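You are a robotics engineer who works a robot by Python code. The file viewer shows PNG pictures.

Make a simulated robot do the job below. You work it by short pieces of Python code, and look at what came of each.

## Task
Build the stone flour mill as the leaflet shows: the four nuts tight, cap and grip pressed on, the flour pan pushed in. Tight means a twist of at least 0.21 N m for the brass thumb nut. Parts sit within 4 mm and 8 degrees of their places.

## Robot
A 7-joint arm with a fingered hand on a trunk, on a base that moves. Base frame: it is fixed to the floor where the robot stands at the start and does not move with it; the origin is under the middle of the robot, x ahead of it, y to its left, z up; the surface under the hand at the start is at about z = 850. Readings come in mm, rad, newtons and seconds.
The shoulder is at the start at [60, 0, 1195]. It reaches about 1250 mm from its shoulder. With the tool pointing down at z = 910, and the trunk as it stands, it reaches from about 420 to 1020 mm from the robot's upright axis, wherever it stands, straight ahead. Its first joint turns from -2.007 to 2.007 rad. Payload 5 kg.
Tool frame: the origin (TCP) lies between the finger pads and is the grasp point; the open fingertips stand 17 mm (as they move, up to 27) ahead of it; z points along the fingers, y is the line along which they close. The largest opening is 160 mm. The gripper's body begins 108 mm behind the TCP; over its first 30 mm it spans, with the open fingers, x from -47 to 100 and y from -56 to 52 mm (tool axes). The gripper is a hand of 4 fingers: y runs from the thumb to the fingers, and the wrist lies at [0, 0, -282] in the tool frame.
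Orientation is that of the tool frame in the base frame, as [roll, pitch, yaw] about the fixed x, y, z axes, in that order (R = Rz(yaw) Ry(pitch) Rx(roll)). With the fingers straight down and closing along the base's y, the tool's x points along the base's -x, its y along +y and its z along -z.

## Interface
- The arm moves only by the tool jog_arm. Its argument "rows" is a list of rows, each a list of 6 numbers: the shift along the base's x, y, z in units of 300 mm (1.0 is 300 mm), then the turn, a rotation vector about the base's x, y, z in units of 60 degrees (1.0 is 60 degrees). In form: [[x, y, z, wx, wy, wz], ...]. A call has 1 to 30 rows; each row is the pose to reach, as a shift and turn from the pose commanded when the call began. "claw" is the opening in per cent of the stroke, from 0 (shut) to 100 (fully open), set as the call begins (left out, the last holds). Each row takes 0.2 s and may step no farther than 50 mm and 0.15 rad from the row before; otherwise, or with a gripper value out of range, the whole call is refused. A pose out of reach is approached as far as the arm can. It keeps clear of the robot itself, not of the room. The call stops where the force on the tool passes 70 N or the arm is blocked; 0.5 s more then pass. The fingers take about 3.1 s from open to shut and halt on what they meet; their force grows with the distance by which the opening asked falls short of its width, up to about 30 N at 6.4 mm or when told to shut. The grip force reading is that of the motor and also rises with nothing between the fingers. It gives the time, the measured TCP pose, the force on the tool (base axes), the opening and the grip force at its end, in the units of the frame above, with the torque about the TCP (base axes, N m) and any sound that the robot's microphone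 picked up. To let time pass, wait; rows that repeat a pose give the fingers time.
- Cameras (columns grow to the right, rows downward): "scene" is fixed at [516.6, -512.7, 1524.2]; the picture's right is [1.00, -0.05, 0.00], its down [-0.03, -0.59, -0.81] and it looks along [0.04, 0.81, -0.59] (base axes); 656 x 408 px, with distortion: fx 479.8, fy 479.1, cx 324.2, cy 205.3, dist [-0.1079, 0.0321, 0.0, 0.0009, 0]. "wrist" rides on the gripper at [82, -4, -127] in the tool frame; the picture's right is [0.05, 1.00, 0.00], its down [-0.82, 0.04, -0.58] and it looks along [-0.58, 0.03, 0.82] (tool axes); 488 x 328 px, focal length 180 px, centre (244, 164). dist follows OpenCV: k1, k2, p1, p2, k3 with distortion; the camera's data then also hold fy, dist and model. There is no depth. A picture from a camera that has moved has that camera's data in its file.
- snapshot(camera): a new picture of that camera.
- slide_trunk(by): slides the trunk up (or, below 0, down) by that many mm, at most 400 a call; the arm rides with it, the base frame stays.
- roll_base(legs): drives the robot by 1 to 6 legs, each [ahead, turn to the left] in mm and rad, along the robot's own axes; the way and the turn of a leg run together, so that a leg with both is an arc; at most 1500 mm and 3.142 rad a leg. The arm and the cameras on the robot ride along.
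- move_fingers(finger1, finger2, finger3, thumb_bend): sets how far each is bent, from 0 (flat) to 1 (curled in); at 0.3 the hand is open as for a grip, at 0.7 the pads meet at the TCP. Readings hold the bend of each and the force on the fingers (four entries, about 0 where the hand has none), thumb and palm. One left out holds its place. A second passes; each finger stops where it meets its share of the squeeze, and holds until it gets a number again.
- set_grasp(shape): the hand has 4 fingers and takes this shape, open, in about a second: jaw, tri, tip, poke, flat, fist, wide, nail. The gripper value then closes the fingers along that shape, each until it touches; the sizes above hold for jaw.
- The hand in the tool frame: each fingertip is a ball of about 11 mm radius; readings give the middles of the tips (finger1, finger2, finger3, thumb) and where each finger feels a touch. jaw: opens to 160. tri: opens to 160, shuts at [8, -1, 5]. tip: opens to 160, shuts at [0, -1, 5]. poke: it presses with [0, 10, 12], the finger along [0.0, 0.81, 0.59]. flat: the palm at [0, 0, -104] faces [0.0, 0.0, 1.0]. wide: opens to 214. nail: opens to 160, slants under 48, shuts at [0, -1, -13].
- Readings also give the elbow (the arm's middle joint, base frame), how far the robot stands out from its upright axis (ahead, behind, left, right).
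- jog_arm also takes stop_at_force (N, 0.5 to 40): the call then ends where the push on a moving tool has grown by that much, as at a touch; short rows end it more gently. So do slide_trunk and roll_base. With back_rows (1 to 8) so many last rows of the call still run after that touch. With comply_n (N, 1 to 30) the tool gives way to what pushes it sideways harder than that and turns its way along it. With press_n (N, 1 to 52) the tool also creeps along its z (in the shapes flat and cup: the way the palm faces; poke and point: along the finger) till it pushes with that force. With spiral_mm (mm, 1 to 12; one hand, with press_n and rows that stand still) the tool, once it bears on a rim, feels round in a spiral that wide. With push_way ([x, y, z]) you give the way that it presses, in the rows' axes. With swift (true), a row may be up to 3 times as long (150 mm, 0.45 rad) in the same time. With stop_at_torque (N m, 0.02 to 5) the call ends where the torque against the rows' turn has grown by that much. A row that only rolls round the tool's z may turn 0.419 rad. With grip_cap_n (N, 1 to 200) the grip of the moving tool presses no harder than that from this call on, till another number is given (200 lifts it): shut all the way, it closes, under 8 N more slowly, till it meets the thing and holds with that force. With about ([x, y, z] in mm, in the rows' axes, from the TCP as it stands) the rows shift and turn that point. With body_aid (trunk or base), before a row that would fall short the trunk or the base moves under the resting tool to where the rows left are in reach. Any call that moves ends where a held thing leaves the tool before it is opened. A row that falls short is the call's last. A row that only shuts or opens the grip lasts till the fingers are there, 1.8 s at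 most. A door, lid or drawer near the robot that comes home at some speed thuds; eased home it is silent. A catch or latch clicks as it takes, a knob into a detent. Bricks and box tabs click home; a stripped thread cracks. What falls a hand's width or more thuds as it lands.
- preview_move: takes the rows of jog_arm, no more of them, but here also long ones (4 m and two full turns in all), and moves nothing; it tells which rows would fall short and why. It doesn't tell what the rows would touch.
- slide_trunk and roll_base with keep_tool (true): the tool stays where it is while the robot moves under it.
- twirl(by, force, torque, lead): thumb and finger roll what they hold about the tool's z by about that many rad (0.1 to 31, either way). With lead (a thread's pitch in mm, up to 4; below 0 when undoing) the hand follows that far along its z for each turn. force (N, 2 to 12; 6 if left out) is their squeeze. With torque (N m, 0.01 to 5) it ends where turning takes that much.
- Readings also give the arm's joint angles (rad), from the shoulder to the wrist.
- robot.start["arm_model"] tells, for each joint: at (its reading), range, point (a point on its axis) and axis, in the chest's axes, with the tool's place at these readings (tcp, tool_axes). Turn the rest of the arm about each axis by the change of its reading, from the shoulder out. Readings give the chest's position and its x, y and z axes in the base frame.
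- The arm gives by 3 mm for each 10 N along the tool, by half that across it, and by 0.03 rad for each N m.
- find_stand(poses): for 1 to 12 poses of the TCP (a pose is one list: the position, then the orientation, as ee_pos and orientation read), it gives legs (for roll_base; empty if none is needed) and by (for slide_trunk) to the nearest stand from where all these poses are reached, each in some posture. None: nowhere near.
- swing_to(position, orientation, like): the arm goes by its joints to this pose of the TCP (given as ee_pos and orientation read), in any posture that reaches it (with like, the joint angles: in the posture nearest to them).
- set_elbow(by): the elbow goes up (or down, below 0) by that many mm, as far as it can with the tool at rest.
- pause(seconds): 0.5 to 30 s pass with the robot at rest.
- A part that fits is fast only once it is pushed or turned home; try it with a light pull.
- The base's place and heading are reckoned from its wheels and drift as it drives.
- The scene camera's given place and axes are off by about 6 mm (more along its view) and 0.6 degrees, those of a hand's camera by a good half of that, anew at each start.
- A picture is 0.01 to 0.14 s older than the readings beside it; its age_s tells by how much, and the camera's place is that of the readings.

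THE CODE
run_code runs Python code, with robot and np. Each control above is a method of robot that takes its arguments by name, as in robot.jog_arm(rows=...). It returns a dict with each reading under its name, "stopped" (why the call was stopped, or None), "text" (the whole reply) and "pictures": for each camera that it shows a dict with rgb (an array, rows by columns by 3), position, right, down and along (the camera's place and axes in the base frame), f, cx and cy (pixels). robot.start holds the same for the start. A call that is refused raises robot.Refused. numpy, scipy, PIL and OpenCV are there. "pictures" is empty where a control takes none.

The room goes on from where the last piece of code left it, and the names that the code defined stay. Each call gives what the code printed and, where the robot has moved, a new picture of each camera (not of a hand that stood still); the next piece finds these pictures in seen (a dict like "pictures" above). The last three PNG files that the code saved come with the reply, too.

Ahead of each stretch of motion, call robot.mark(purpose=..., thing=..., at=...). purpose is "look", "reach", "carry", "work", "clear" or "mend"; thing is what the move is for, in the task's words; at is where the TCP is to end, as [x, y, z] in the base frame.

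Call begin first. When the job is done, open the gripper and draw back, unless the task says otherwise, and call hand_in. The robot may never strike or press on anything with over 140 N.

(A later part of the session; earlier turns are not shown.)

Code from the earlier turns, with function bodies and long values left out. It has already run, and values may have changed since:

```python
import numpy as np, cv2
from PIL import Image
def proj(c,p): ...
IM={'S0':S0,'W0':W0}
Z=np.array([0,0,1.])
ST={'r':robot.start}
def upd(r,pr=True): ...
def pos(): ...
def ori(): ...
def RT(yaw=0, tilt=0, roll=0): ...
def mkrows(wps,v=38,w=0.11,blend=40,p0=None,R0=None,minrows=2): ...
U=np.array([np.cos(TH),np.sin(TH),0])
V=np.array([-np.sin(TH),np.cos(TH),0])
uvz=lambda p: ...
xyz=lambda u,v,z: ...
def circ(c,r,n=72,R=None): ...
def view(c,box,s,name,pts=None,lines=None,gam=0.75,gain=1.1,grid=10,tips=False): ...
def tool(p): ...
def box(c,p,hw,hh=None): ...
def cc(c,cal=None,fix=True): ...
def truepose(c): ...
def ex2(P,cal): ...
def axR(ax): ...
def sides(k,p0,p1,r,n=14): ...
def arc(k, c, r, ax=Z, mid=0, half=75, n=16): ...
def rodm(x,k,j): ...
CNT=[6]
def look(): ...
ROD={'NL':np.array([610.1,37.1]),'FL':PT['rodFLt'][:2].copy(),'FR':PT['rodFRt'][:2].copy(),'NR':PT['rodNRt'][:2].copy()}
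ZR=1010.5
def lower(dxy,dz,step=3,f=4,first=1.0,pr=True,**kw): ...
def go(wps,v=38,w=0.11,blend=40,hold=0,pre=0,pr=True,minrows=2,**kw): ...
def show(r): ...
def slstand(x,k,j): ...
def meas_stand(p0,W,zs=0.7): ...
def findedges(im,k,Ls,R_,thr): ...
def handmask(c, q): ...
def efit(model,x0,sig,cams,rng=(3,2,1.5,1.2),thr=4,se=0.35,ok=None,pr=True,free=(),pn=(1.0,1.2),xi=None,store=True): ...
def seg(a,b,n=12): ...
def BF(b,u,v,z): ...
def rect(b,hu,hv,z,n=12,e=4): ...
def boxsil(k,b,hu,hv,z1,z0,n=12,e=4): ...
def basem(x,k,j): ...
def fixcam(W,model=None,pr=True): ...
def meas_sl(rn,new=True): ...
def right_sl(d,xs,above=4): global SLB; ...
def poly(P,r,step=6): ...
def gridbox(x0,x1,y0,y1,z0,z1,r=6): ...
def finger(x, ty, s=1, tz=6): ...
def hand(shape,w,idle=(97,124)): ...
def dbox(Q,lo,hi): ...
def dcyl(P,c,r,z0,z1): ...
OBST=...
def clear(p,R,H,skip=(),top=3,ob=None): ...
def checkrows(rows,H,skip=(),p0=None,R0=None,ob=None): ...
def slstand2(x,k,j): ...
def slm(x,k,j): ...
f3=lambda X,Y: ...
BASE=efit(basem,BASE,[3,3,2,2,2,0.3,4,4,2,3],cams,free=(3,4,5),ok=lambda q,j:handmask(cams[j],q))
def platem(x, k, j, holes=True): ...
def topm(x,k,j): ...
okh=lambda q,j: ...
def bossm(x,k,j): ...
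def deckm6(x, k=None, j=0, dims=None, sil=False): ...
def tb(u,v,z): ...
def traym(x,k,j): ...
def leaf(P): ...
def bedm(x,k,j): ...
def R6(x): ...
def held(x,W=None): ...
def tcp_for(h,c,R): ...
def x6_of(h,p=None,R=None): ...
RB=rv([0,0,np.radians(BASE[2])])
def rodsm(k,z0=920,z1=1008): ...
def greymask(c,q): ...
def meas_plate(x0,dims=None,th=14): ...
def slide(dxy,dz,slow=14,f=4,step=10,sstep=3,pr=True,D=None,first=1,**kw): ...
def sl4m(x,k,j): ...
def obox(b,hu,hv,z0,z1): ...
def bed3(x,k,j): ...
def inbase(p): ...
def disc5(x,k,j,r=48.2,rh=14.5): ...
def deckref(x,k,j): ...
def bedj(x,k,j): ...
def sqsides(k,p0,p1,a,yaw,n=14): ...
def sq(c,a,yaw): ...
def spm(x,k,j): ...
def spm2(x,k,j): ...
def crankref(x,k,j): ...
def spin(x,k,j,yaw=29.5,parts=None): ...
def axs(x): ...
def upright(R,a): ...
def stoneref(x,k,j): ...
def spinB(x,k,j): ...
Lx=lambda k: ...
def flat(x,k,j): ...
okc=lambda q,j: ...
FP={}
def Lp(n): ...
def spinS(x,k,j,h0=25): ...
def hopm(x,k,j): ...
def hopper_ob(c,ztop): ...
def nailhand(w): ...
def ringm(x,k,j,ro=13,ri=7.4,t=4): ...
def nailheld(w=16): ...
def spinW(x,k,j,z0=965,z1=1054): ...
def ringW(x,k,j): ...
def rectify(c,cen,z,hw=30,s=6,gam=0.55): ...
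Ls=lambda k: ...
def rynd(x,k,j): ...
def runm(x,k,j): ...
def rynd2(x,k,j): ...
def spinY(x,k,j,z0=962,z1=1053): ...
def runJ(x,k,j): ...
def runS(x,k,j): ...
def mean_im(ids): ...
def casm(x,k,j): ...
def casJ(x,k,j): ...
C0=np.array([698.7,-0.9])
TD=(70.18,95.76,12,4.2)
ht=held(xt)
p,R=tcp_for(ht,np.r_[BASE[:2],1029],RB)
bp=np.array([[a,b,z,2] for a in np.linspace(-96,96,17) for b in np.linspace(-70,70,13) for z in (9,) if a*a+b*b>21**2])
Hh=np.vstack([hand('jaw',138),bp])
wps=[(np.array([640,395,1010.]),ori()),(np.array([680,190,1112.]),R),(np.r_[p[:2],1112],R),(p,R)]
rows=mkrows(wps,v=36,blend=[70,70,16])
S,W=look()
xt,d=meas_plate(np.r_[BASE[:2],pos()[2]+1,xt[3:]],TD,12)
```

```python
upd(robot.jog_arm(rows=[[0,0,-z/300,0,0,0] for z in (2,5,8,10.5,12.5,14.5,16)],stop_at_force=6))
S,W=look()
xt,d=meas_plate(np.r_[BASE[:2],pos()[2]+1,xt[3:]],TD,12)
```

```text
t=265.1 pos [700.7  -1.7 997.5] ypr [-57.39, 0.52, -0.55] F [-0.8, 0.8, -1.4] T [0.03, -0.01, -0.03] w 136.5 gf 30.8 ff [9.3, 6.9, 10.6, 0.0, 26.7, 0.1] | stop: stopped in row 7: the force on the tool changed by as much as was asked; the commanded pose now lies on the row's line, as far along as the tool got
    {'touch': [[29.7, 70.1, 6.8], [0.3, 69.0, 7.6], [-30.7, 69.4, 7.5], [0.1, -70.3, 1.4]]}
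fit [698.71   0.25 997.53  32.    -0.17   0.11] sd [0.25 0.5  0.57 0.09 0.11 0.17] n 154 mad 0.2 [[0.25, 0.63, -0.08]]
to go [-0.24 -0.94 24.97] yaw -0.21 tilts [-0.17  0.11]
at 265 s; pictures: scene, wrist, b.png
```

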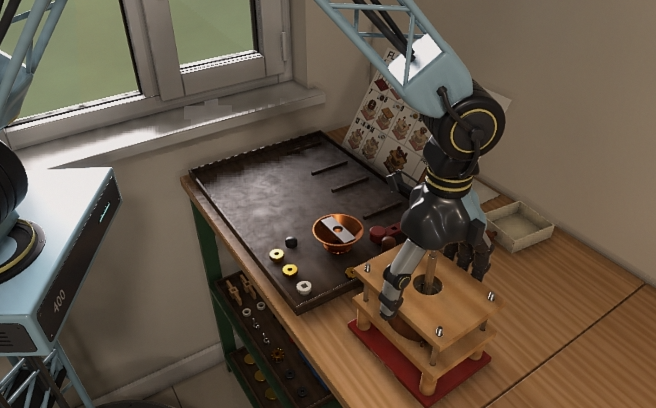

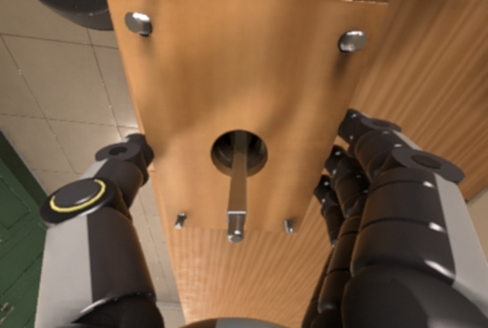

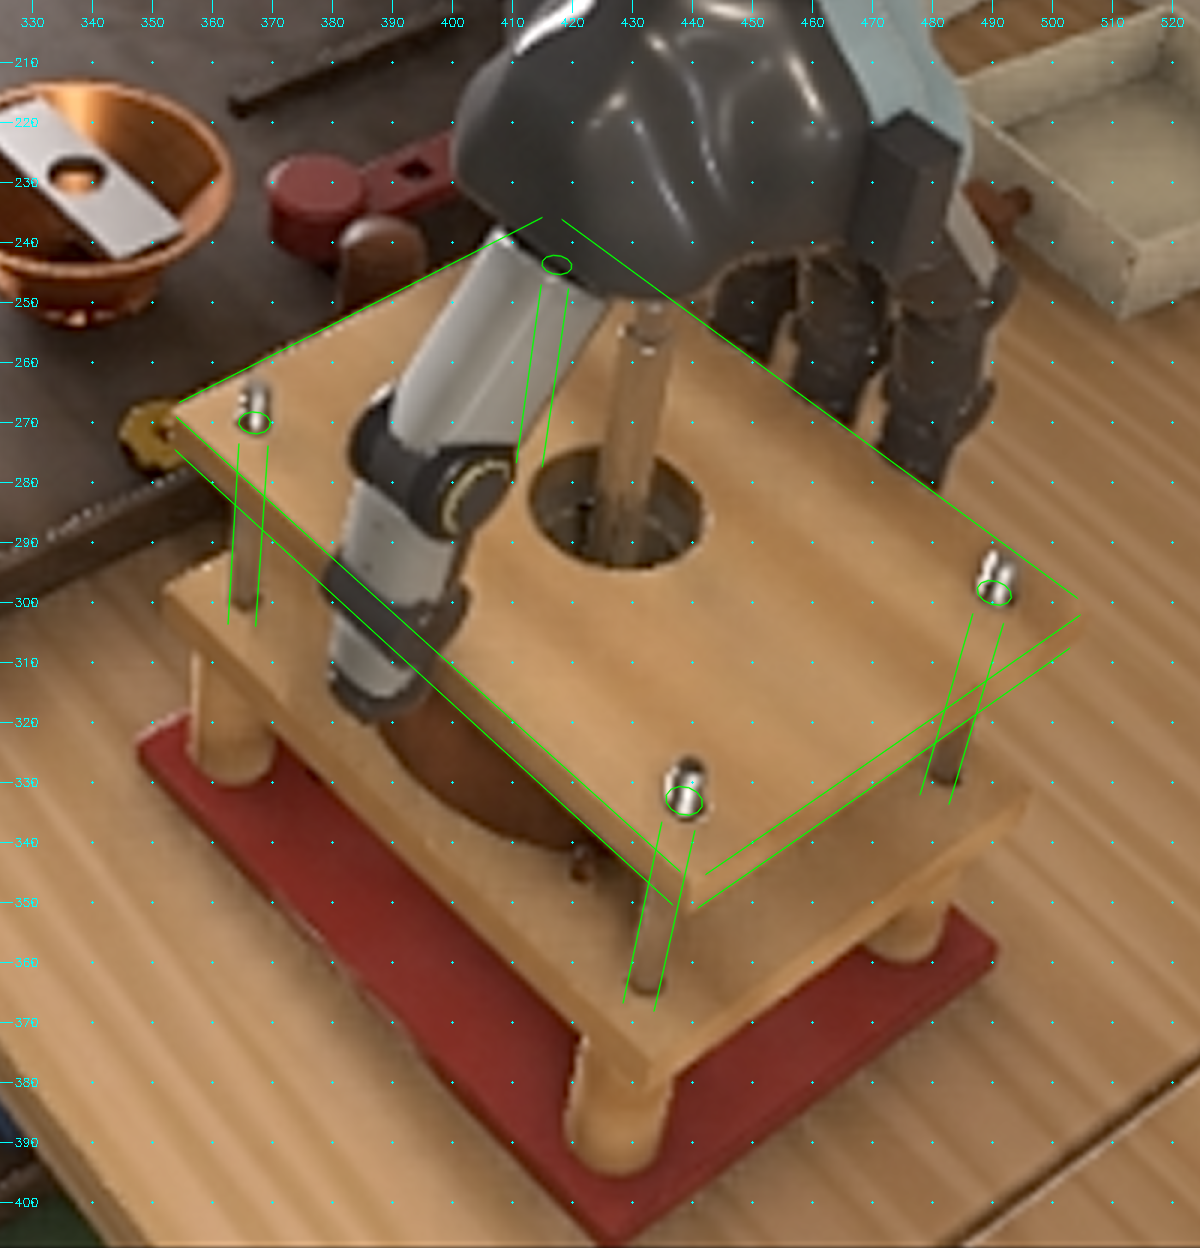

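```python
Wn=IM['W47']; k=cc(Wn)
def nutm(x,k,j):
    c=np.array(x[:3]); return [arc(k,c,x[3],Z,180,85,20),arc(k,c-Z*x[4],x[3],Z,0,70,20),arc(k,c,x[5],Z,0,175,14)]
cams=[IM['W45'],IM['W47'],IM['W56'],IM['W62'] if False else IM['W55']]
a=view(IM['W47'],(205,55,345,165),6,None,grid=0)
b=view(IM['W65'],(0,130,70,215),7,None,grid=0) 
for n in range(62,CNT[0]+1): print(n,IM['W%d'%n]['tcp'].round(),end='; ')
Sx=mean_im([54,55,56,57,58,59,60,61,62])
c=view(Sx,(262,228,322,298),11,None,grid=0)
Image.fromarray(a).save('a.png'); Image.fromarray(c).save('c.png')
# leaflet: finished mill and step 9
def leaf(c,v0,v1,s0,s1,px=5):
    g1=v1-(np.arange(int((v1-v0)*px))+.5)/px; g2=s1-(np.arange(int((s1-s0)*px))+.5)/px
    ss,vv=np.meshgrid(g2,g1,indexing='ij'); n=np.hypot(1,0.565)
    P=(897+0.565*ss/n).reshape(-1,1)*U+vv.reshape(-1,1)*V+(869.5+ss/n).reshape(-1,1)*Z
    q=proj(cc(c),P).reshape(*ss.shape,2).astype(np.float32)
    o=cv2.remap(c['rgb'].astype(np.float32),q[...,0],q[...,1],cv2.INTER_CUBIC); return (255*np.clip(o/255*1.3,0,1)**0.7).astype(np.uint8)
ids=[n for n in range(62,CNT[0]+1) if abs(IM['W%d'%n]['tcp'][2]-916.9)<0.3]
Image.fromarray(leaf(IM['W%d'%ids[0]],-20,160,0,130,6)).save('l.png')
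```

```text
62 [ 701.   -3. 1100.]; 63 [443. 491. 948.]; 64 [443. 491. 906.]; 65 [443. 494. 930.]; 66 [ 698.   -3. 1037.]; 67 [700.  -2. 992.]; 68 [698.   2. 978.]; 69 [ 696.    1. 1100.]; 70 [664. 430. 917.]; 71 [664. 430. 887.]; 72 [644. 419. 879.]; 73 [641. 419. 907.]; 74 [ 702.   -4. 1027.]; 75 [ 701.   -3. 1025.]; 76 [ 700.   -1. 1010.]; 77 [701.  -2. 998.];
at 265 s; pictures: a.png, c.png, l.png
```

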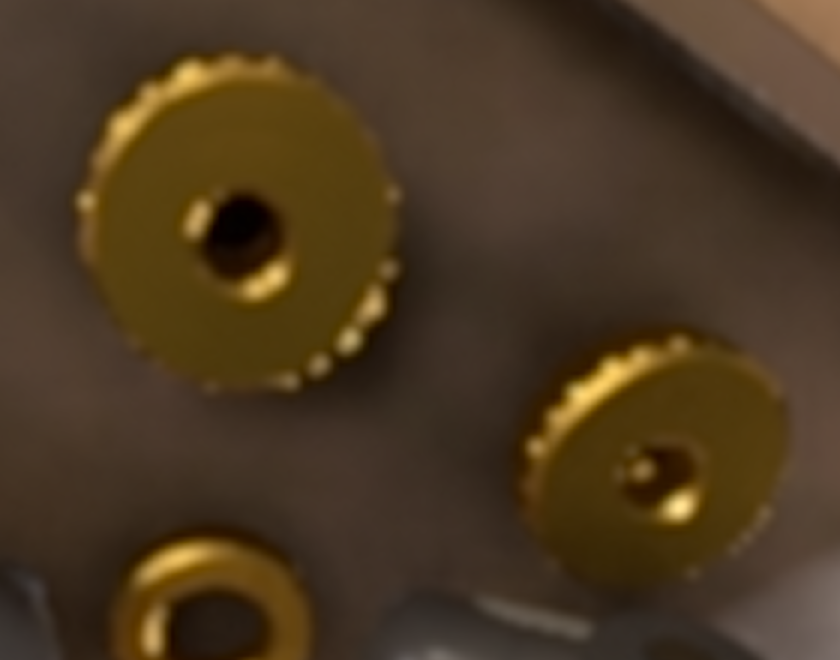

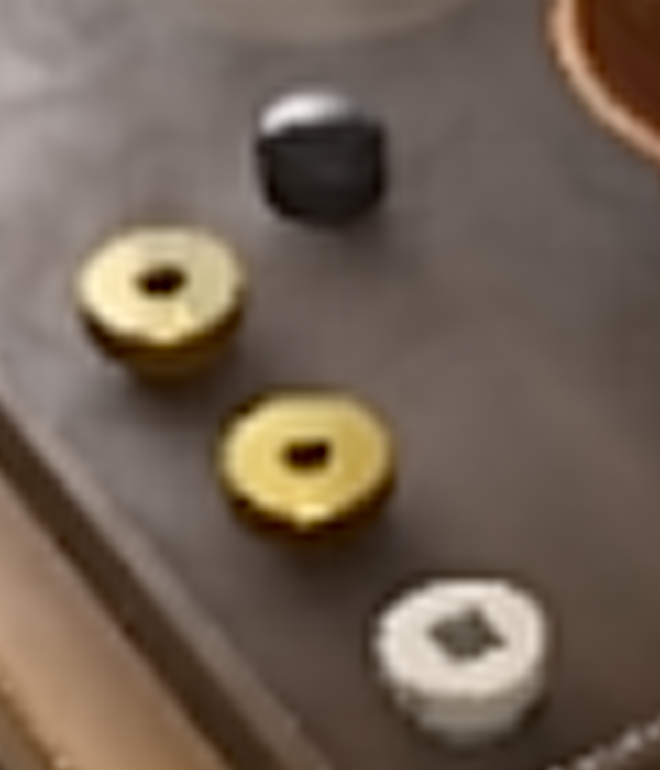

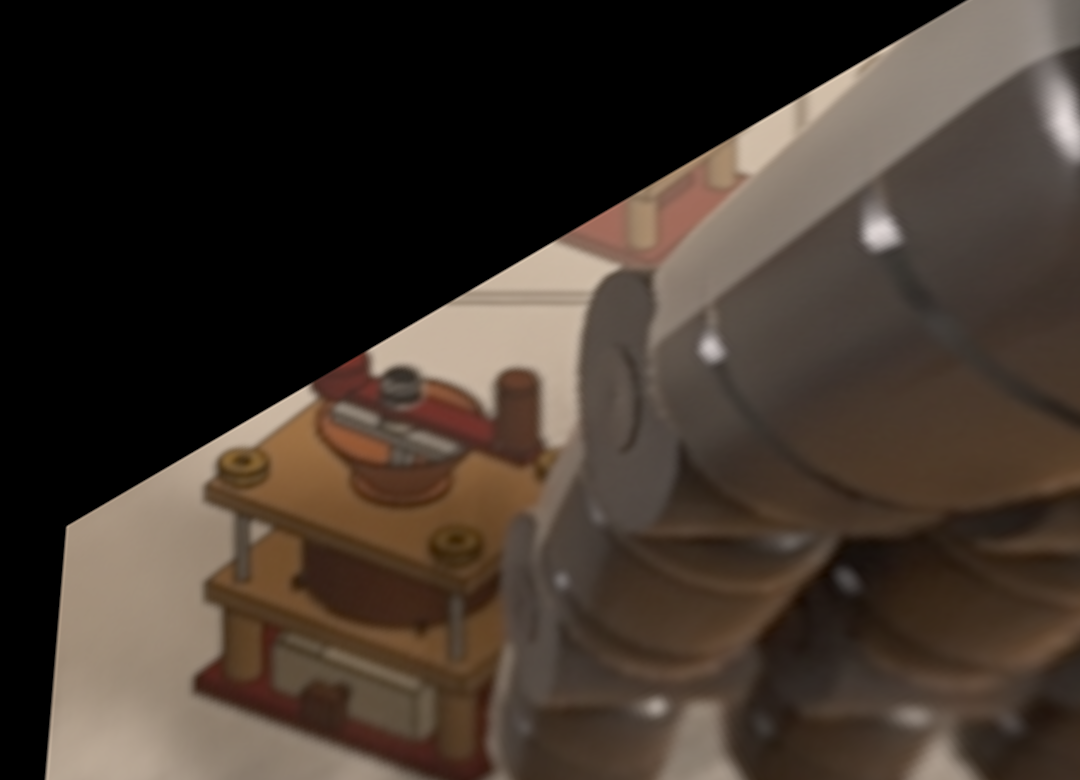

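```python
cD=np.array([772,260,874.]); cC=np.array([605,164,874.])
def best(c,n=4,maxang=70):
    L=[]
    for nm,im in IM.items():
        if not nm.startswith('W') or 'tcp' not in im: continue
        k=cc(im); d=k['position']-c
        if -d@k['along']<20: continue
        q=proj(k,c)
        if 12<q[0]<476 and 12<q[1]<316:
            px=im['rgb'][int(q[1])-3:int(q[1])+4,int(q[0])-3:int(q[0])+4].reshape(-1,3).mean(0)
            if px[0]>1.5*px[2]: L.append((round(np.linalg.norm(d)),round(np.degrees(np.arccos(d[2]/np.linalg.norm(d)))),nm))
    return sorted(L)[:n]
print(best(cD,8),best(cC,8))
o=[view(IM[n],box(IM[n],cD,35,30),7,None,grid=0) for _,_,n in best(cD,3)]
o2=[view(IM[n],box(IM[n],cC,35,30),7,None,grid=0) for _,_,n in best(cC,3)]
o=[cv2.resize(a,(490,420)) for a in o+o2]
Image.fromarray(np.vstack([np.hstack(o[:3]),np.hstack(o[3:])])).save('a.png')
view(IM['W70'],(0,150,60,235),9,'b.png',grid=0)
```

```text
[(206, 13, 'W39'), (242, 11, 'W40'), (286, 9, 'W38'), (309, 65, 'W71'), (309, 66, 'W72'), (322, 62, 'W73'), (324, 60, 'W70'), (360, 64, 'W44')] [(167, 51, 'W48'), (168, 50, 'W47'), (174, 49, 'W46'), (206, 39, 'W49'), (212, 41, 'W44'), (212, 41, 'W45'), (224, 45, 'W8'), (288, 47, 'W37')]
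at 265 s; pictures: a.png, b.png
```

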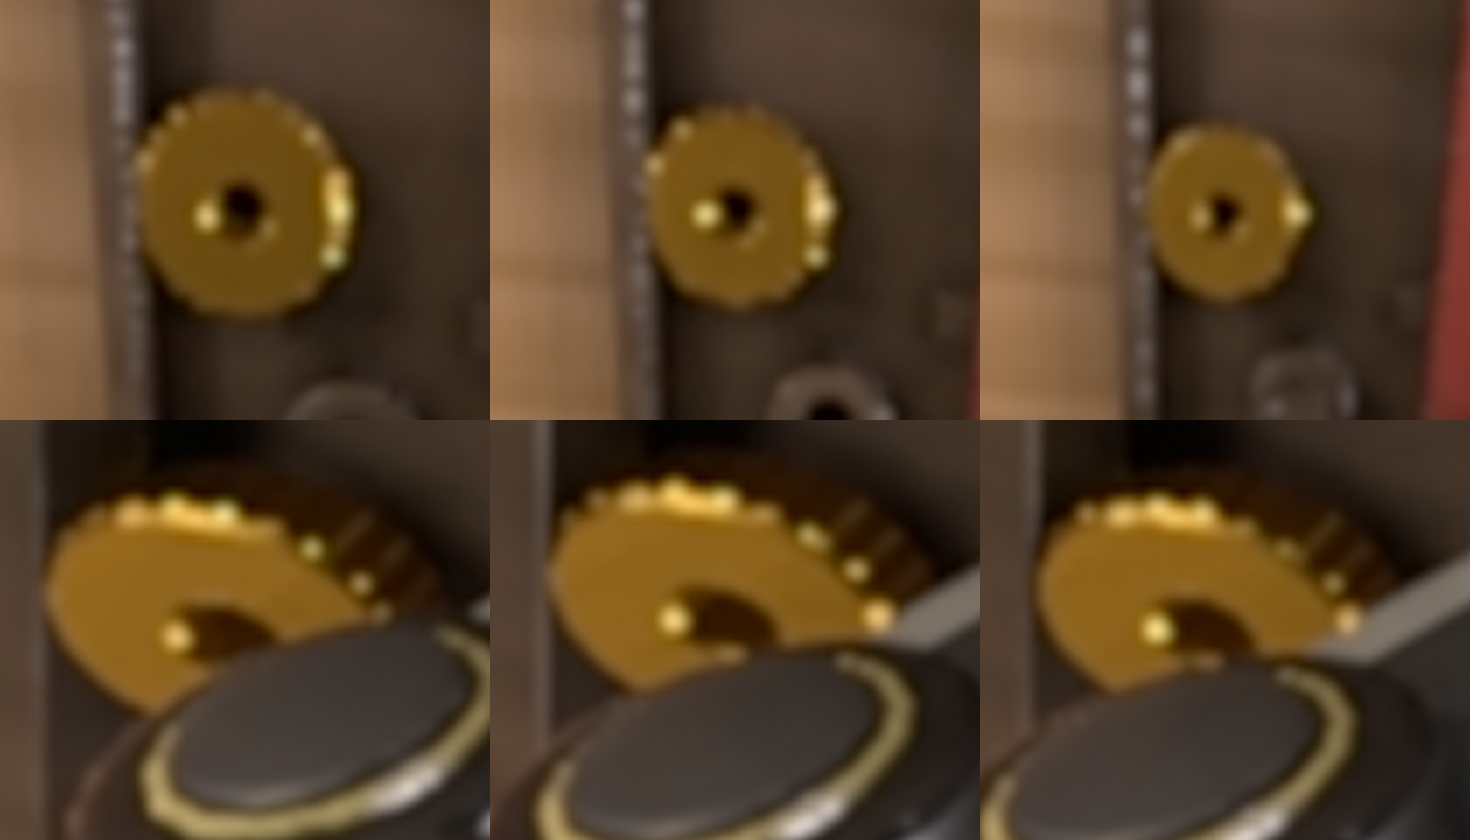

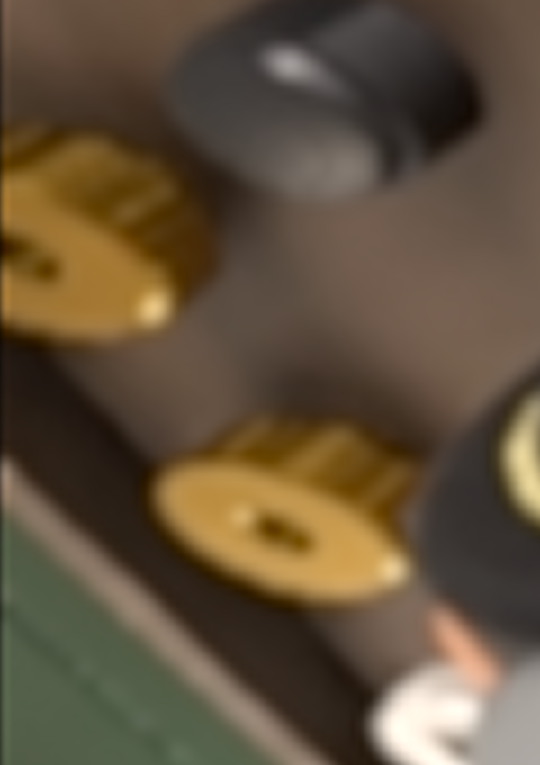

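```python
def nutv(x,k,j): 
    c=np.array(x[:3]); return [arc(k,c,x[3],Z,180,85,20),arc(k,c,x[3],Z,0,70,14),arc(k,c-Z*x[4],x[3],Z,0,60,16),arc(k,c,x[5],Z,0,175,10)]
o=[]
for n,c0 in (('W70',FP['nutB'][:3]),('W47',cC),('W49',cC),('W47',FP['nutA'][:3])):
    Wk=IM[n]
    y=efit(nutv,[c0[0],c0[1],873.5,15,7.5,4],[3,3,0.3,0.2,3,0.3],[Wk],rng=(3,2,1.5),ok=lambda q,j:handmask(Wk,q),thr=2); print(n,uvz(y[:3]))
    o.append(cv2.resize(view(Wk,np.clip(box(Wk,y[:3],32,28),0,999),7,None,grid=0,lines=nutv(y,cc(Wk),0),gam=0.55),(400,350)))
Image.fromarray(np.hstack(o)).save('a.png')
def recuv(c,u0,u1,v0,v1,z,s=6,gam=0.55,marks=()):
    gu=u1-(np.arange(int((u1-u0)*s))+.5)/s; gv=v1-(np.arange(int((v1-v0)*s))+.5)/s
    uu,vv=np.meshgrid(gu,gv,indexing='ij'); P=uu.reshape(-1,1)*U+vv.reshape(-1,1)*V+Z*z
    q=proj(cc(c),P).reshape(*uu.shape,2).astype(np.float32)
    o=cv2.remap(c['rgb'].astype(np.float32),q[...,0],q[...,1],cv2.INTER_CUBIC); o=np.ascontiguousarray((255*np.clip(o/255,0,1)**gam).astype(np.uint8))
    for u in range(int(np.ceil(u0/10)*10),int(u1),10):
        for v in range(int(np.ceil(v0/10)*10),int(v1),10): cv2.circle(o,(int((v1-v)*s),int((u1-u)*s)),1,(0,255,255),-1)
        cv2.putText(o,str(u),(0,int((u1-u)*s)+4),0,0.38,(0,255,255),1)
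    for v in range(int(np.ceil(v0/10)*10),int(v1),10): cv2.putText(o,str(v),(int((v1-v)*s)-14,10),0,0.38,(0,255,255),1)
    return o
Image.fromarray(np.hstack([recuv(IM['W40'],680,885,-195,-70,874,5),recuv(IM['W49'],540,745,-195,-70,874,5)])).save('b.png')
```

```text
fit [481.83 176.64 873.56  15.19   9.17   3.99] sd [0.34 0.64 0.29 0.15 0.35 0.23] n 55 mad 0.17 []
W70 [506.34 -83.52 873.56]
fit [604.26 162.37 873.55  15.22   7.29   3.87] sd [0.39 0.15 0.29 0.12 0.28 0.17] n 42 mad 0.26 []
W47 [ 605.88 -156.23  873.55]
fit [603.8  162.66 873.54  15.26   1.13   3.94] sd [0.3  0.15 0.3  0.12 0.5  0.19] n 59 mad 0.36 []
W49 [ 605.61 -155.75  873.54]
fit [455.96 224.65 873.52  15.08   0.36   4.01] sd [0.12 0.24 0.29 0.09 0.39 0.16] n 58 mad 0.26 []
W47 [507.47 -29.   873.52]
at 265 s; pictures: a.png, b.png
```

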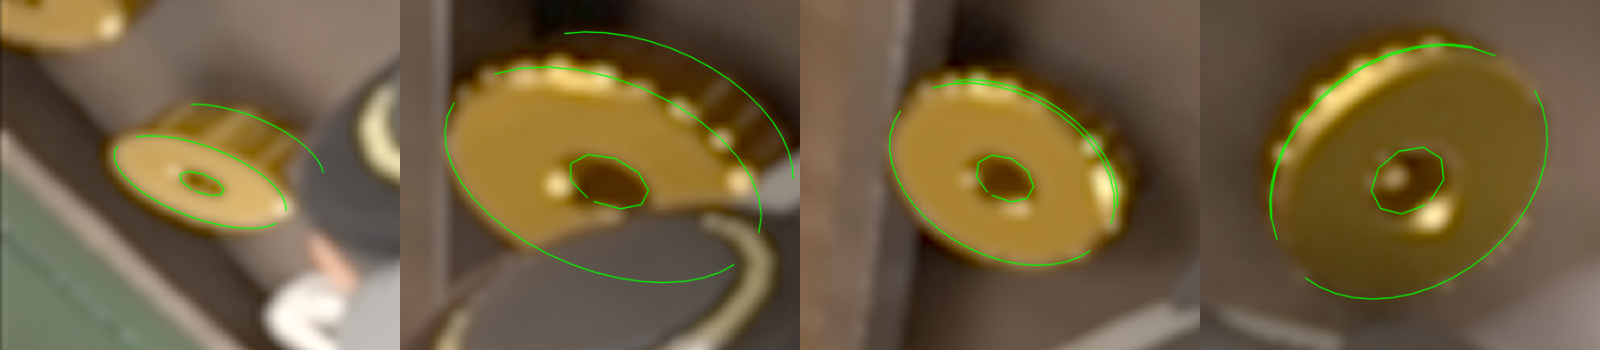

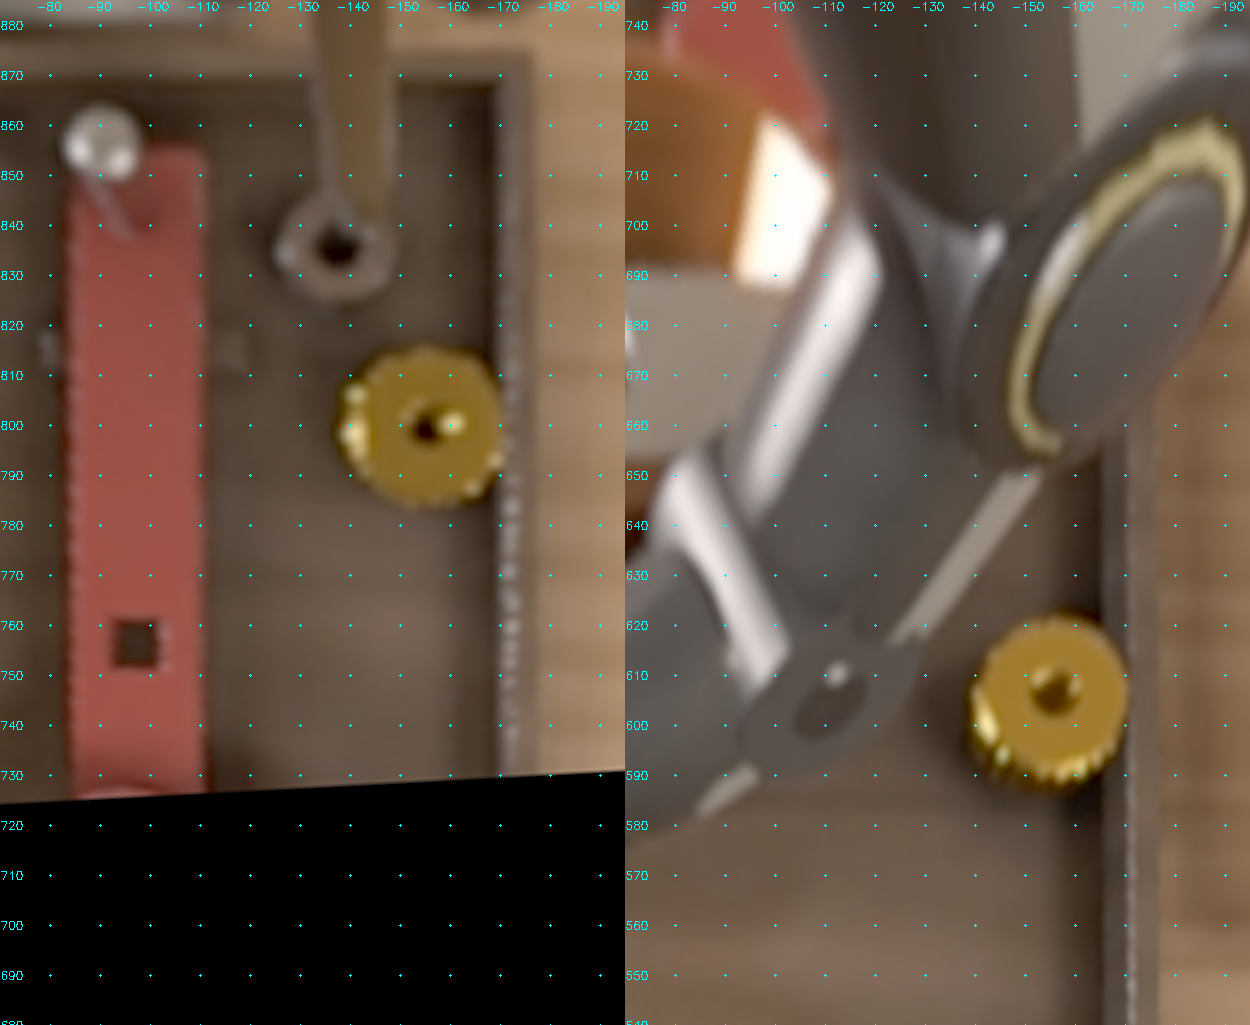

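```python
OBST.pop('top',None)
ZT=997.8
OBST['board']=obox(BASE,70.2,95.8,985.8,ZT); OBST['deck']=obox(BASE,70.2,95.8,916,930.4); OBST['casing']=('c',C0,60,930,986)
print(OBST['nutA'],OBST['cap'],OBST['grip'])
robot.mark(purpose='clear',thing='top board',at=[700,0,1095])
upd(robot.set_grasp(shape='tip'))
upd(robot.jog_arm(rows=[[0,0,z/300,0,0,0] for z in (8,30,62,88,98)]))
S,W=look()
xt=efit(lambda x,k,j:deckm6(x,k,j,TD,sil=(j==1)),np.r_[BASE[:2],ZT,BASE[2],0,0],[2,2,2,1,1,1],[W,S],free=(0,),ok=lambda q,j:handmask(W,q) if j==0 else greymask(S,q))
view(W,(130,0,360,220),4,'w.png',grid=0,lines=deckm6(xt,cc(W),0,TD))
```

```text
('c', array([455.  , 225.48, 874.46]), 15.3, 860, np.float64(874.4552705791767)) ('c', array([483.42, 270.48, 872.88]), 12.5, 860, 881) ('c', array([682.12, 219.66, 861.  ]), 13, 860, 908)
t=266.0 pos [700.8  -1.5 997.4] ypr [-57.39, 0.52, -0.55] F [0.4, 0.0, 0.2] T [0.01, 0.02, 0.0] w 158.5 gf 0.0 ff [0.0, 0.1, 0.0, 0.0, 0.0, 0.0] | stop: None
t=267.4 pos [ 700.4   -3.2 1096.3] ypr [-57.39, 0.52, -0.44] F [0.6, -0.7, 0.1] T [-0.05, 0.0, 0.03] w 159.7 gf 0.1 ff [0.0, 0.1, 0.0, 0.1, 0.1, 0.0] | stop: None
fit [699.62   0.78 997.61  31.95  -0.05   0.04] sd [0.25 0.51 0.58 0.08 0.15 0.17] n 208 mad 0.19 [[-0.24, 1.39, 0.55]]
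at 267 s; pictures: scene, wrist, w.png
```

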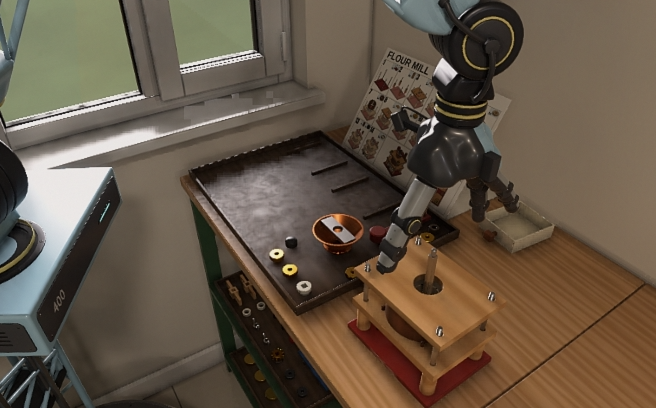

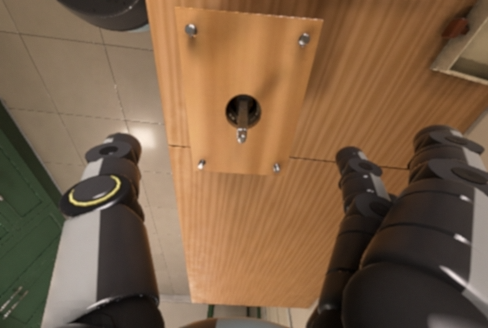

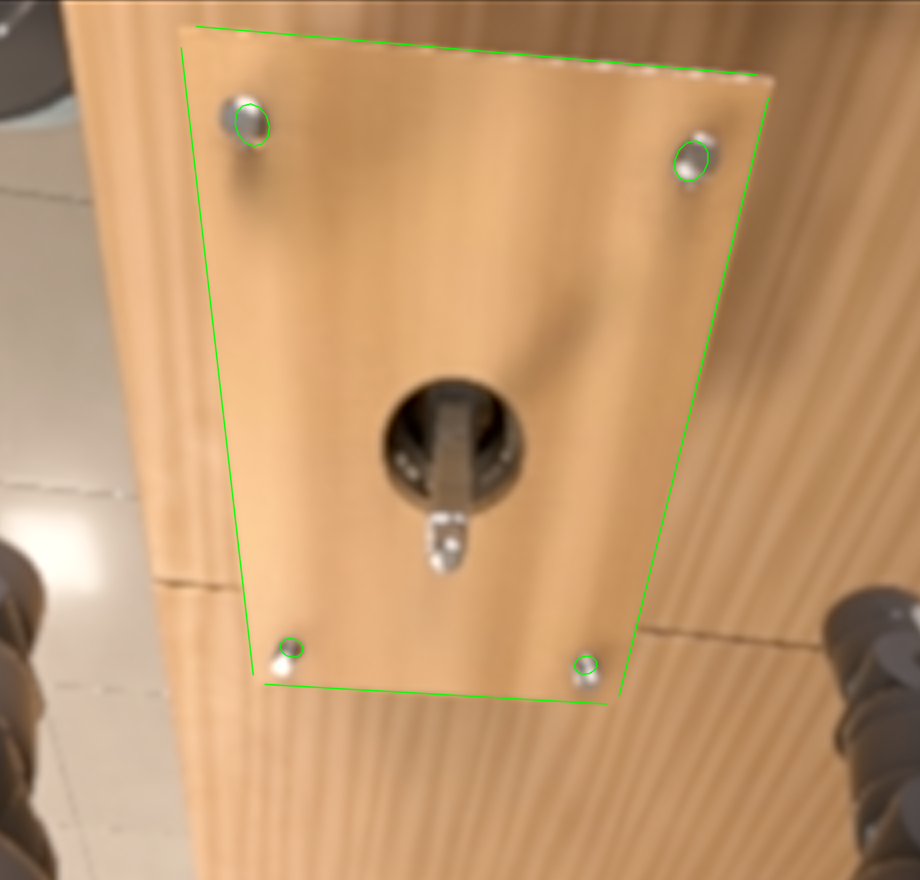

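```python
TB6=xt.copy()
NUT={'A':np.array([455.3,225.0]),'B':np.array([482.0,177.0]),'C':xyz(606.3,-155.8,0)[:2],'D':xyz(799.5,-155.3,0)[:2]}
R=RT(0); p=np.r_[NUT['A'],905]-R@np.array([0,-1.2,0])
wps=[(np.array([560,130,1075.]),RT(-28)),(p+[10,-10,50],R),(p,R)]
rows=mkrows(wps,v=40,w=0.12,blend=[80,35]); print(len(rows),checkrows(rows[:5],hand('tip',150)),checkrows(rows,hand('tip',41)),clear(np.r_[p[:2],878],R,hand('tip',41),skip=('tray','nutA'),top=5))
robot.mark(purpose='reach',thing='brass thumb nut',at=[float(p[0]),float(p[1]),878])
go(wps,v=40,w=0.12,blend=[80,35],claw=25)
S,W=look()
def nutf(x,k,j): 
    c=np.array(x[:3]); return [arc(k,c,15.15,Z,180,100,24),arc(k,c,15.15,Z,0,70,14),arc(k,c,4.0,Z,0,175,12)]
y=efit(nutf,[*NUT['A'],873.5],[2,2,0.7],[W],ok=lambda q,j:handmask(W,q)); print(ori().T@(y-pos()),np.array(ST['r']['fingertips']).round(1))
view(W,(150,60,340,220),5,'w.png',grid=0,lines=nutf(y,cc(W),0))
```

```text
13 [(60.9, 2, 'rFL', [0, 86, 6]), (64.7, 3, 'rFL', [-30, 97, 4]), (68.2, 0, 'spindle', [0, 86, 6])] [(14.7, 12, 'cap', [0, 32, 6]), (18.8, 0, 'spindle', [0, 32, 6]), (21.3, 11, 'cap', [0, 32, 6])] [(3.8, 'nutB', [0, -37, -3]), (5.4, 'twN', [0, -37, -3]), (5.7, 'cap', [0, 37, -2]), (7.0, 'table', [0, 32, 6]), (45.7, 'hopper', [-30, 73, -54])]
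t=270.5 pos [453.5 226.5 902.7] ypr [-0.03, 0.06, -0.15] F [0.1, -0.7, 0.0] T [0.01, 0.0, 0.02] w 40.7 gf 0.1 ff [0.0, 0.1, 0.0, 0.1, 0.0, 0.0] | stop: None
fit [452.43 225.34 873.95] sd [0.35 0.15 0.59] n 50 mad 0.26 []
[ 1.04 -1.09 28.75] [[ 29.6 124.8 -14.6]
 [  0.   28.7   6.6]
 [-30.2 122.7 -13. ]
 [  0.4 -32.4   4.6]]
at 270 s; pictures: scene, wrist, w.png
```

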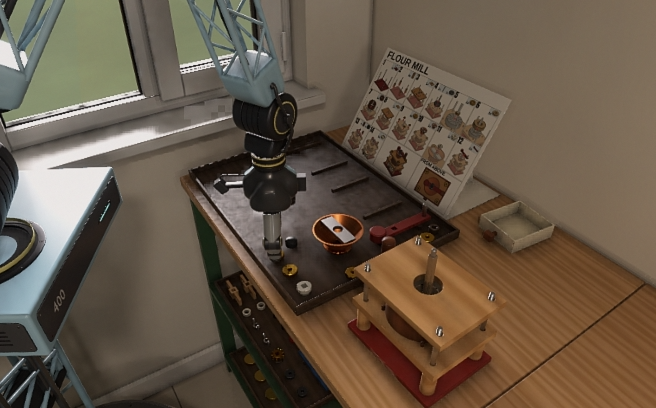

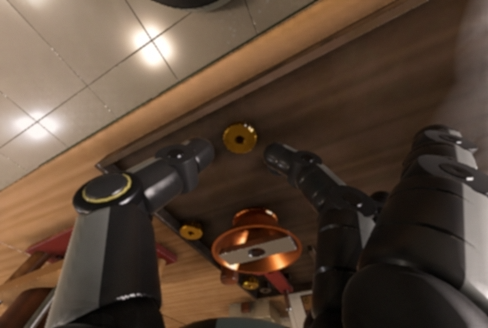

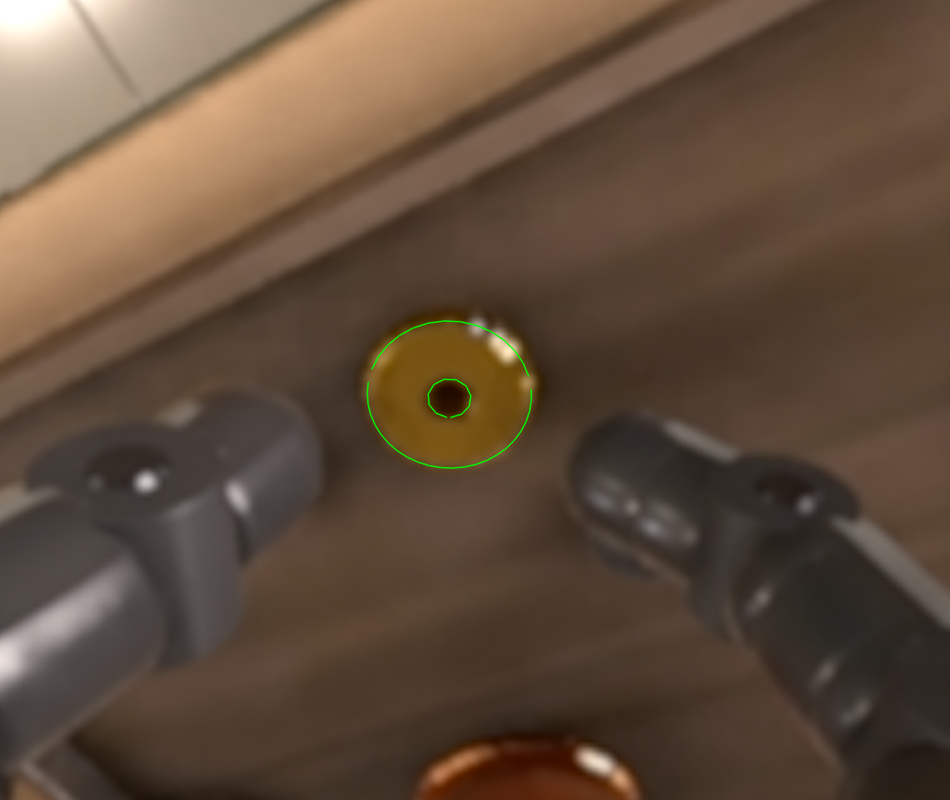

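```python
rows=[[-0.4/300,0,-z/300,0,0,0] for z in (5,12,18,22,24.5,26.5,28)]
upd(robot.jog_arm(rows=rows,stop_at_force=1.5))
S,W=look()
y=efit(nutf,[*y[:2],873.5],[2,2,2],[W],ok=lambda q,j:handmask(W,q)); print(ori().T@(y-pos()),np.array(ST['r']['fingertips']).round(1))
view(W,(180,110,310,210),8,'w.png',grid=0,lines=nutf(y,cc(W),0))
view(S,(240,215,320,295),10,'s.png',grid=0)
```

```text
t=272.8 pos [455.  227.2 877. ] ypr [-0.03, 0.06, -0.03] F [-1.2, -0.6, 1.2] T [-0.03, 0.01, -0.01] w 41.1 gf 0.0 ff [0.0, 0.7, 0.1, 0.1, 0.6, 0.1] | stop: stopped in row 7: the force on the tool changed by as much as was asked; the commanded pose now lies on the row's line, as far along as the tool got
    {'touch': [None, [-2.9, 29.5, 18.5], None, [-5.0, -36.5, 18.4]]}
fit [454.45 224.9  874.25] sd [0.49 0.12 0.73] n 47 mad 0.25 []
[ 0.55 -2.3   2.76] [[ 29.6 124.8 -14.6]
 [  0.5  29.9   5.8]
 [-30.2 122.7 -13. ]
 [  0.4 -32.4   4.6]]
at 273 s; pictures: scene, wrist, w.png, s.png
```

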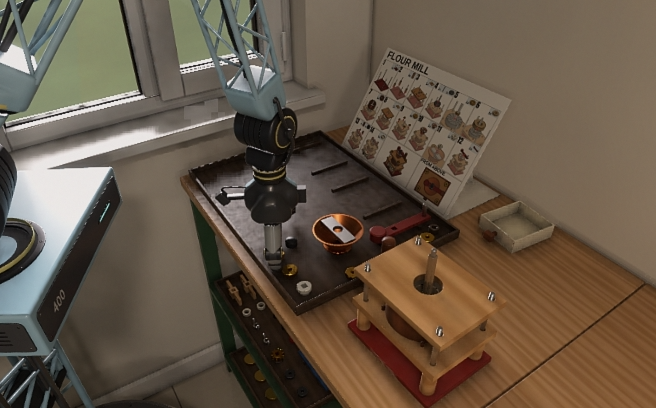

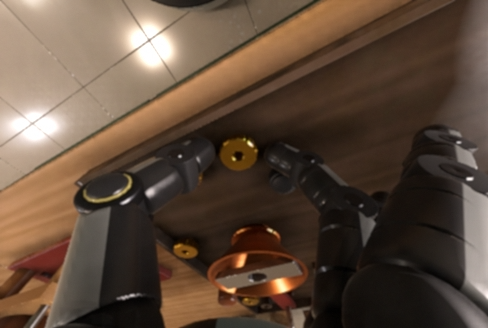

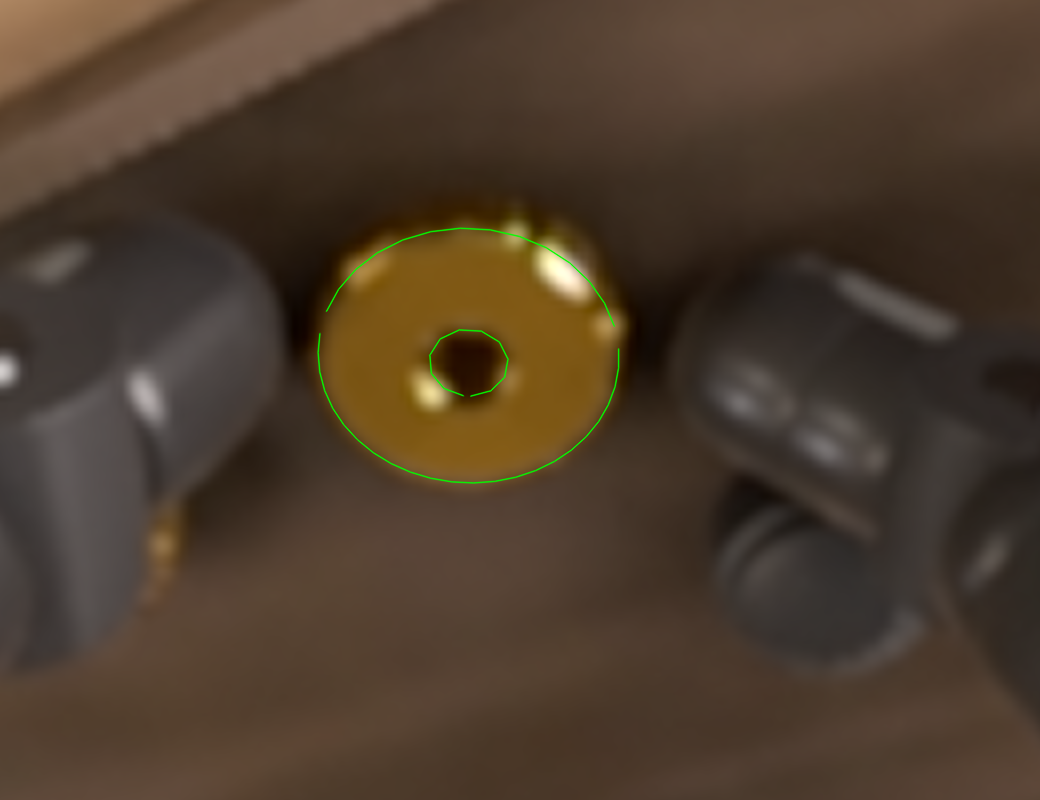

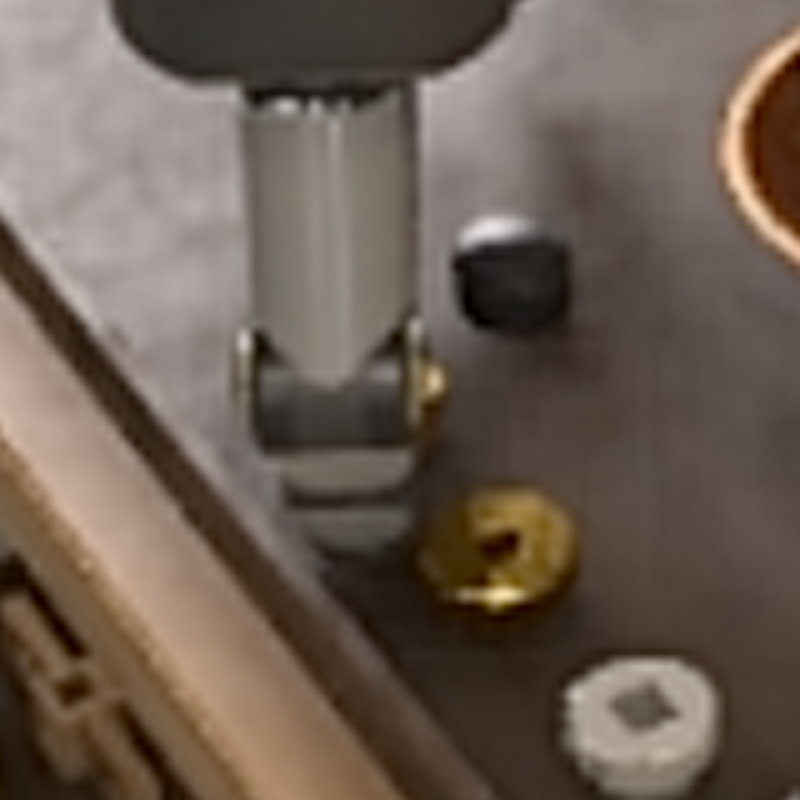

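```python
upd(robot.jog_arm(rows=[[-0.3/300,-0.6/300,0.5/300,0,0,0]]*4,claw=0,grip_cap_n=12))
robot.mark(purpose='carry',thing='brass thumb nut',at=[*map(float,ROD['NL']),1028])
upd(robot.jog_arm(rows=[[0,0,z/300,0,0,0] for z in (3,10,20,34)]))
S,W=look()
def nut5(x,k,j): 
    ax=np.array([x[3],x[4],100.]); ax/=np.linalg.norm(ax); c=np.array(x[:3])
    return [arc(k,c,15.15,ax,180,55,20),arc(k,c-ax*x[5],15.15,ax,0,55,20),arc(k,c,4.0,ax,0,175,12)]
y5=efit(nut5,[*(pos()+ori()@[0.3,-1.5,3.2]),0,0,8],[2,2,0.7,6,3,1],[W],ok=lambda q,j:handmask(W,q)); print(ori().T@(y5[:3]-pos()),np.array(ST['r']['fingertips']).round(1))
view(W,(180,110,310,210),8,'w.png',grid=0,lines=nut5(y5,cc(W),0))
```

```text
t=274.1 pos [454.  228.  876.1] ypr [-0.03, 0.06, -0.15] F [-0.15, -0.05, 0.74] T [-0.01, -0.04, -0.01] w 27.4 gf 9.8 ff [0.1, 7.5, 0.1, 0.1, 8.2, 0.0] | stop: None
    {'touch': [None, [-1.8, 13.9, 6.0], None, [-1.7, -16.9, 4.9]]}
t=275.4 pos [451.5 227.3 911.1] ypr [-0.03, 0.06, -0.03] F [-0.2, 0.1, -1.2] T [0.0, -0.01, 0.03] w 26.8 gf 12.1 ff [0.1, 7.3, 0.0, 0.0, 7.4, 0.0] | stop: None
    {'touch': [None, [-1.9, 13.8, 6.3], None, [-0.2, -15.8, 4.0]]}
fit [452.58 226.04 907.91  -1.    -1.93   7.48] sd [0.45 0.19 0.64 2.55 2.32 0.52] n 47 mad 0.12 []
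[-1.08 -1.26  3.19] [[ 29.9  97.8   2.9]
 [  0.6  21.2   6.1]
 [-30.  103.2   2. ]
 [  0.4 -26.8   4.3]]
at 275 s; pictures: scene, wrist, w.png
```

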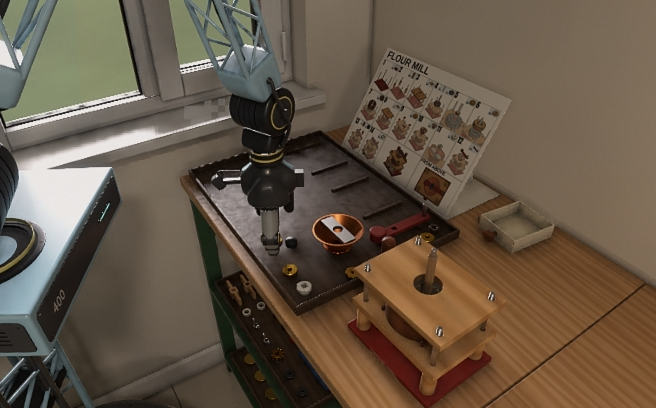

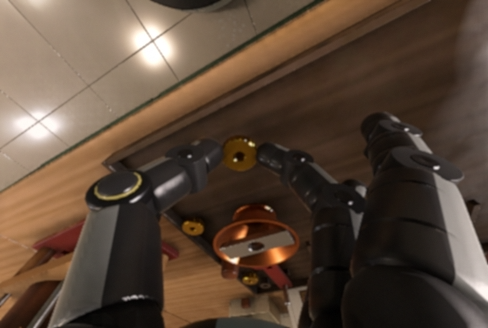

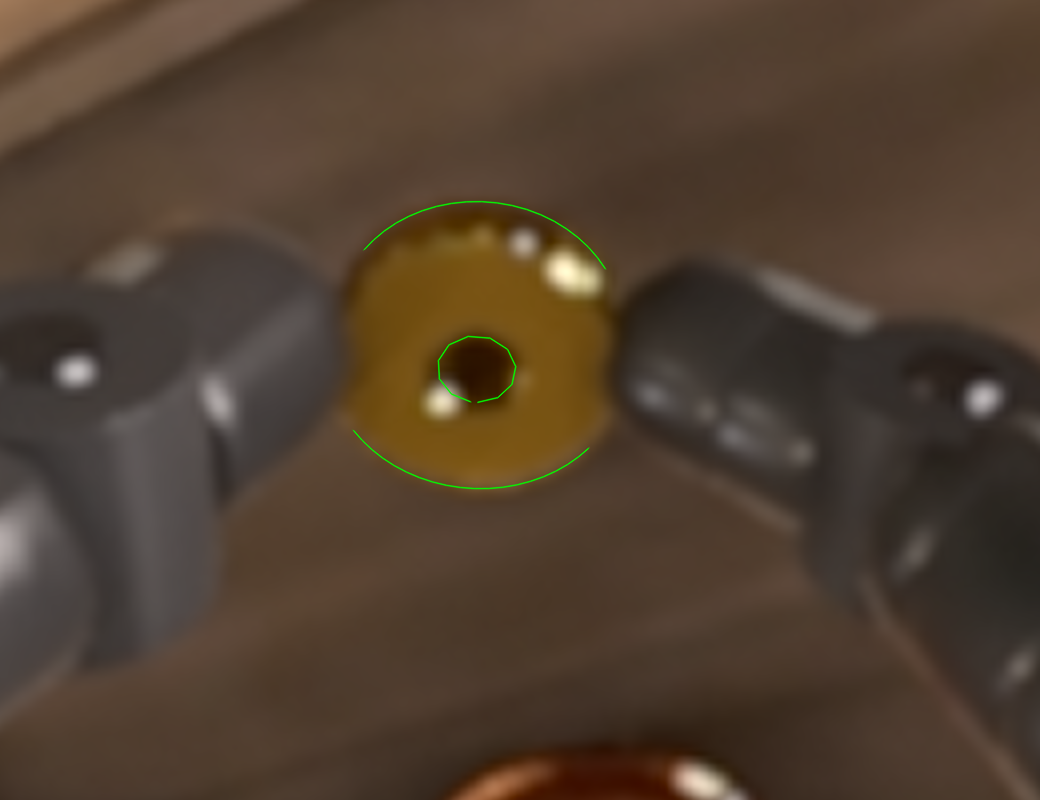

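```python
hn=np.array([-1.0,-1.3,18.7])
R=RT(52); p=np.r_[ROD['NL'],1016.5]-R@hn
wps=[(np.array([470,205,1000.]),RT(10)),(p+[-45,50,22],RT(44)),(p+[0,0,9],R),(p,R)]
rows=mkrows(wps,v=34,w=0.12,blend=[60,40,6]); print(len(rows),checkrows(rows,hand('tip',28),skip=('nutA',)))
go(wps,v=34,w=0.12,blend=[60,40,6])
S,W=look()
def topref(x,k,j): return deckm6(TB6,k,j,TD)[:4]
view(W,(100,40,390,280),4,'w.png',grid=0,lines=topref(0,0,0)+[circ([*ROD[n],z],4) for n in ROD for z in (ZT,ZR)])
view(S,box(S,np.r_[ROD['NL'],1015],35,30),14,'s.png',grid=0,lines=[circ([*ROD['NL'],z],4) for z in (ZT,ZR)]+[circ(pos()+ori()@(hn-[0,0,15.5]),15.15)])
```

```text
12 [(17.9, 11, 'rNL', [0, 25, 6]), (23.0, 9, 'rNL', [0, -27, 4]), (23.6, 10, 'rNL', [0, -27, 4])]
t=278.3 pos [ 610.6   34.9 1034.4] ypr [51.83, 0.0, -0.03] F [0.1, 0.8, -0.5] T [-0.01, -0.01, 0.01] w 26.0 gf 6.0 ff [0.0, 6.0, 0.0, 0.0, 6.2, 0.0] | stop: None
    {'touch': [None, [-1.9, 13.9, 6.2], None, [-1.1, -15.3, 4.7]]}
at 278 s; pictures: scene, wrist, w.png, s.png
```

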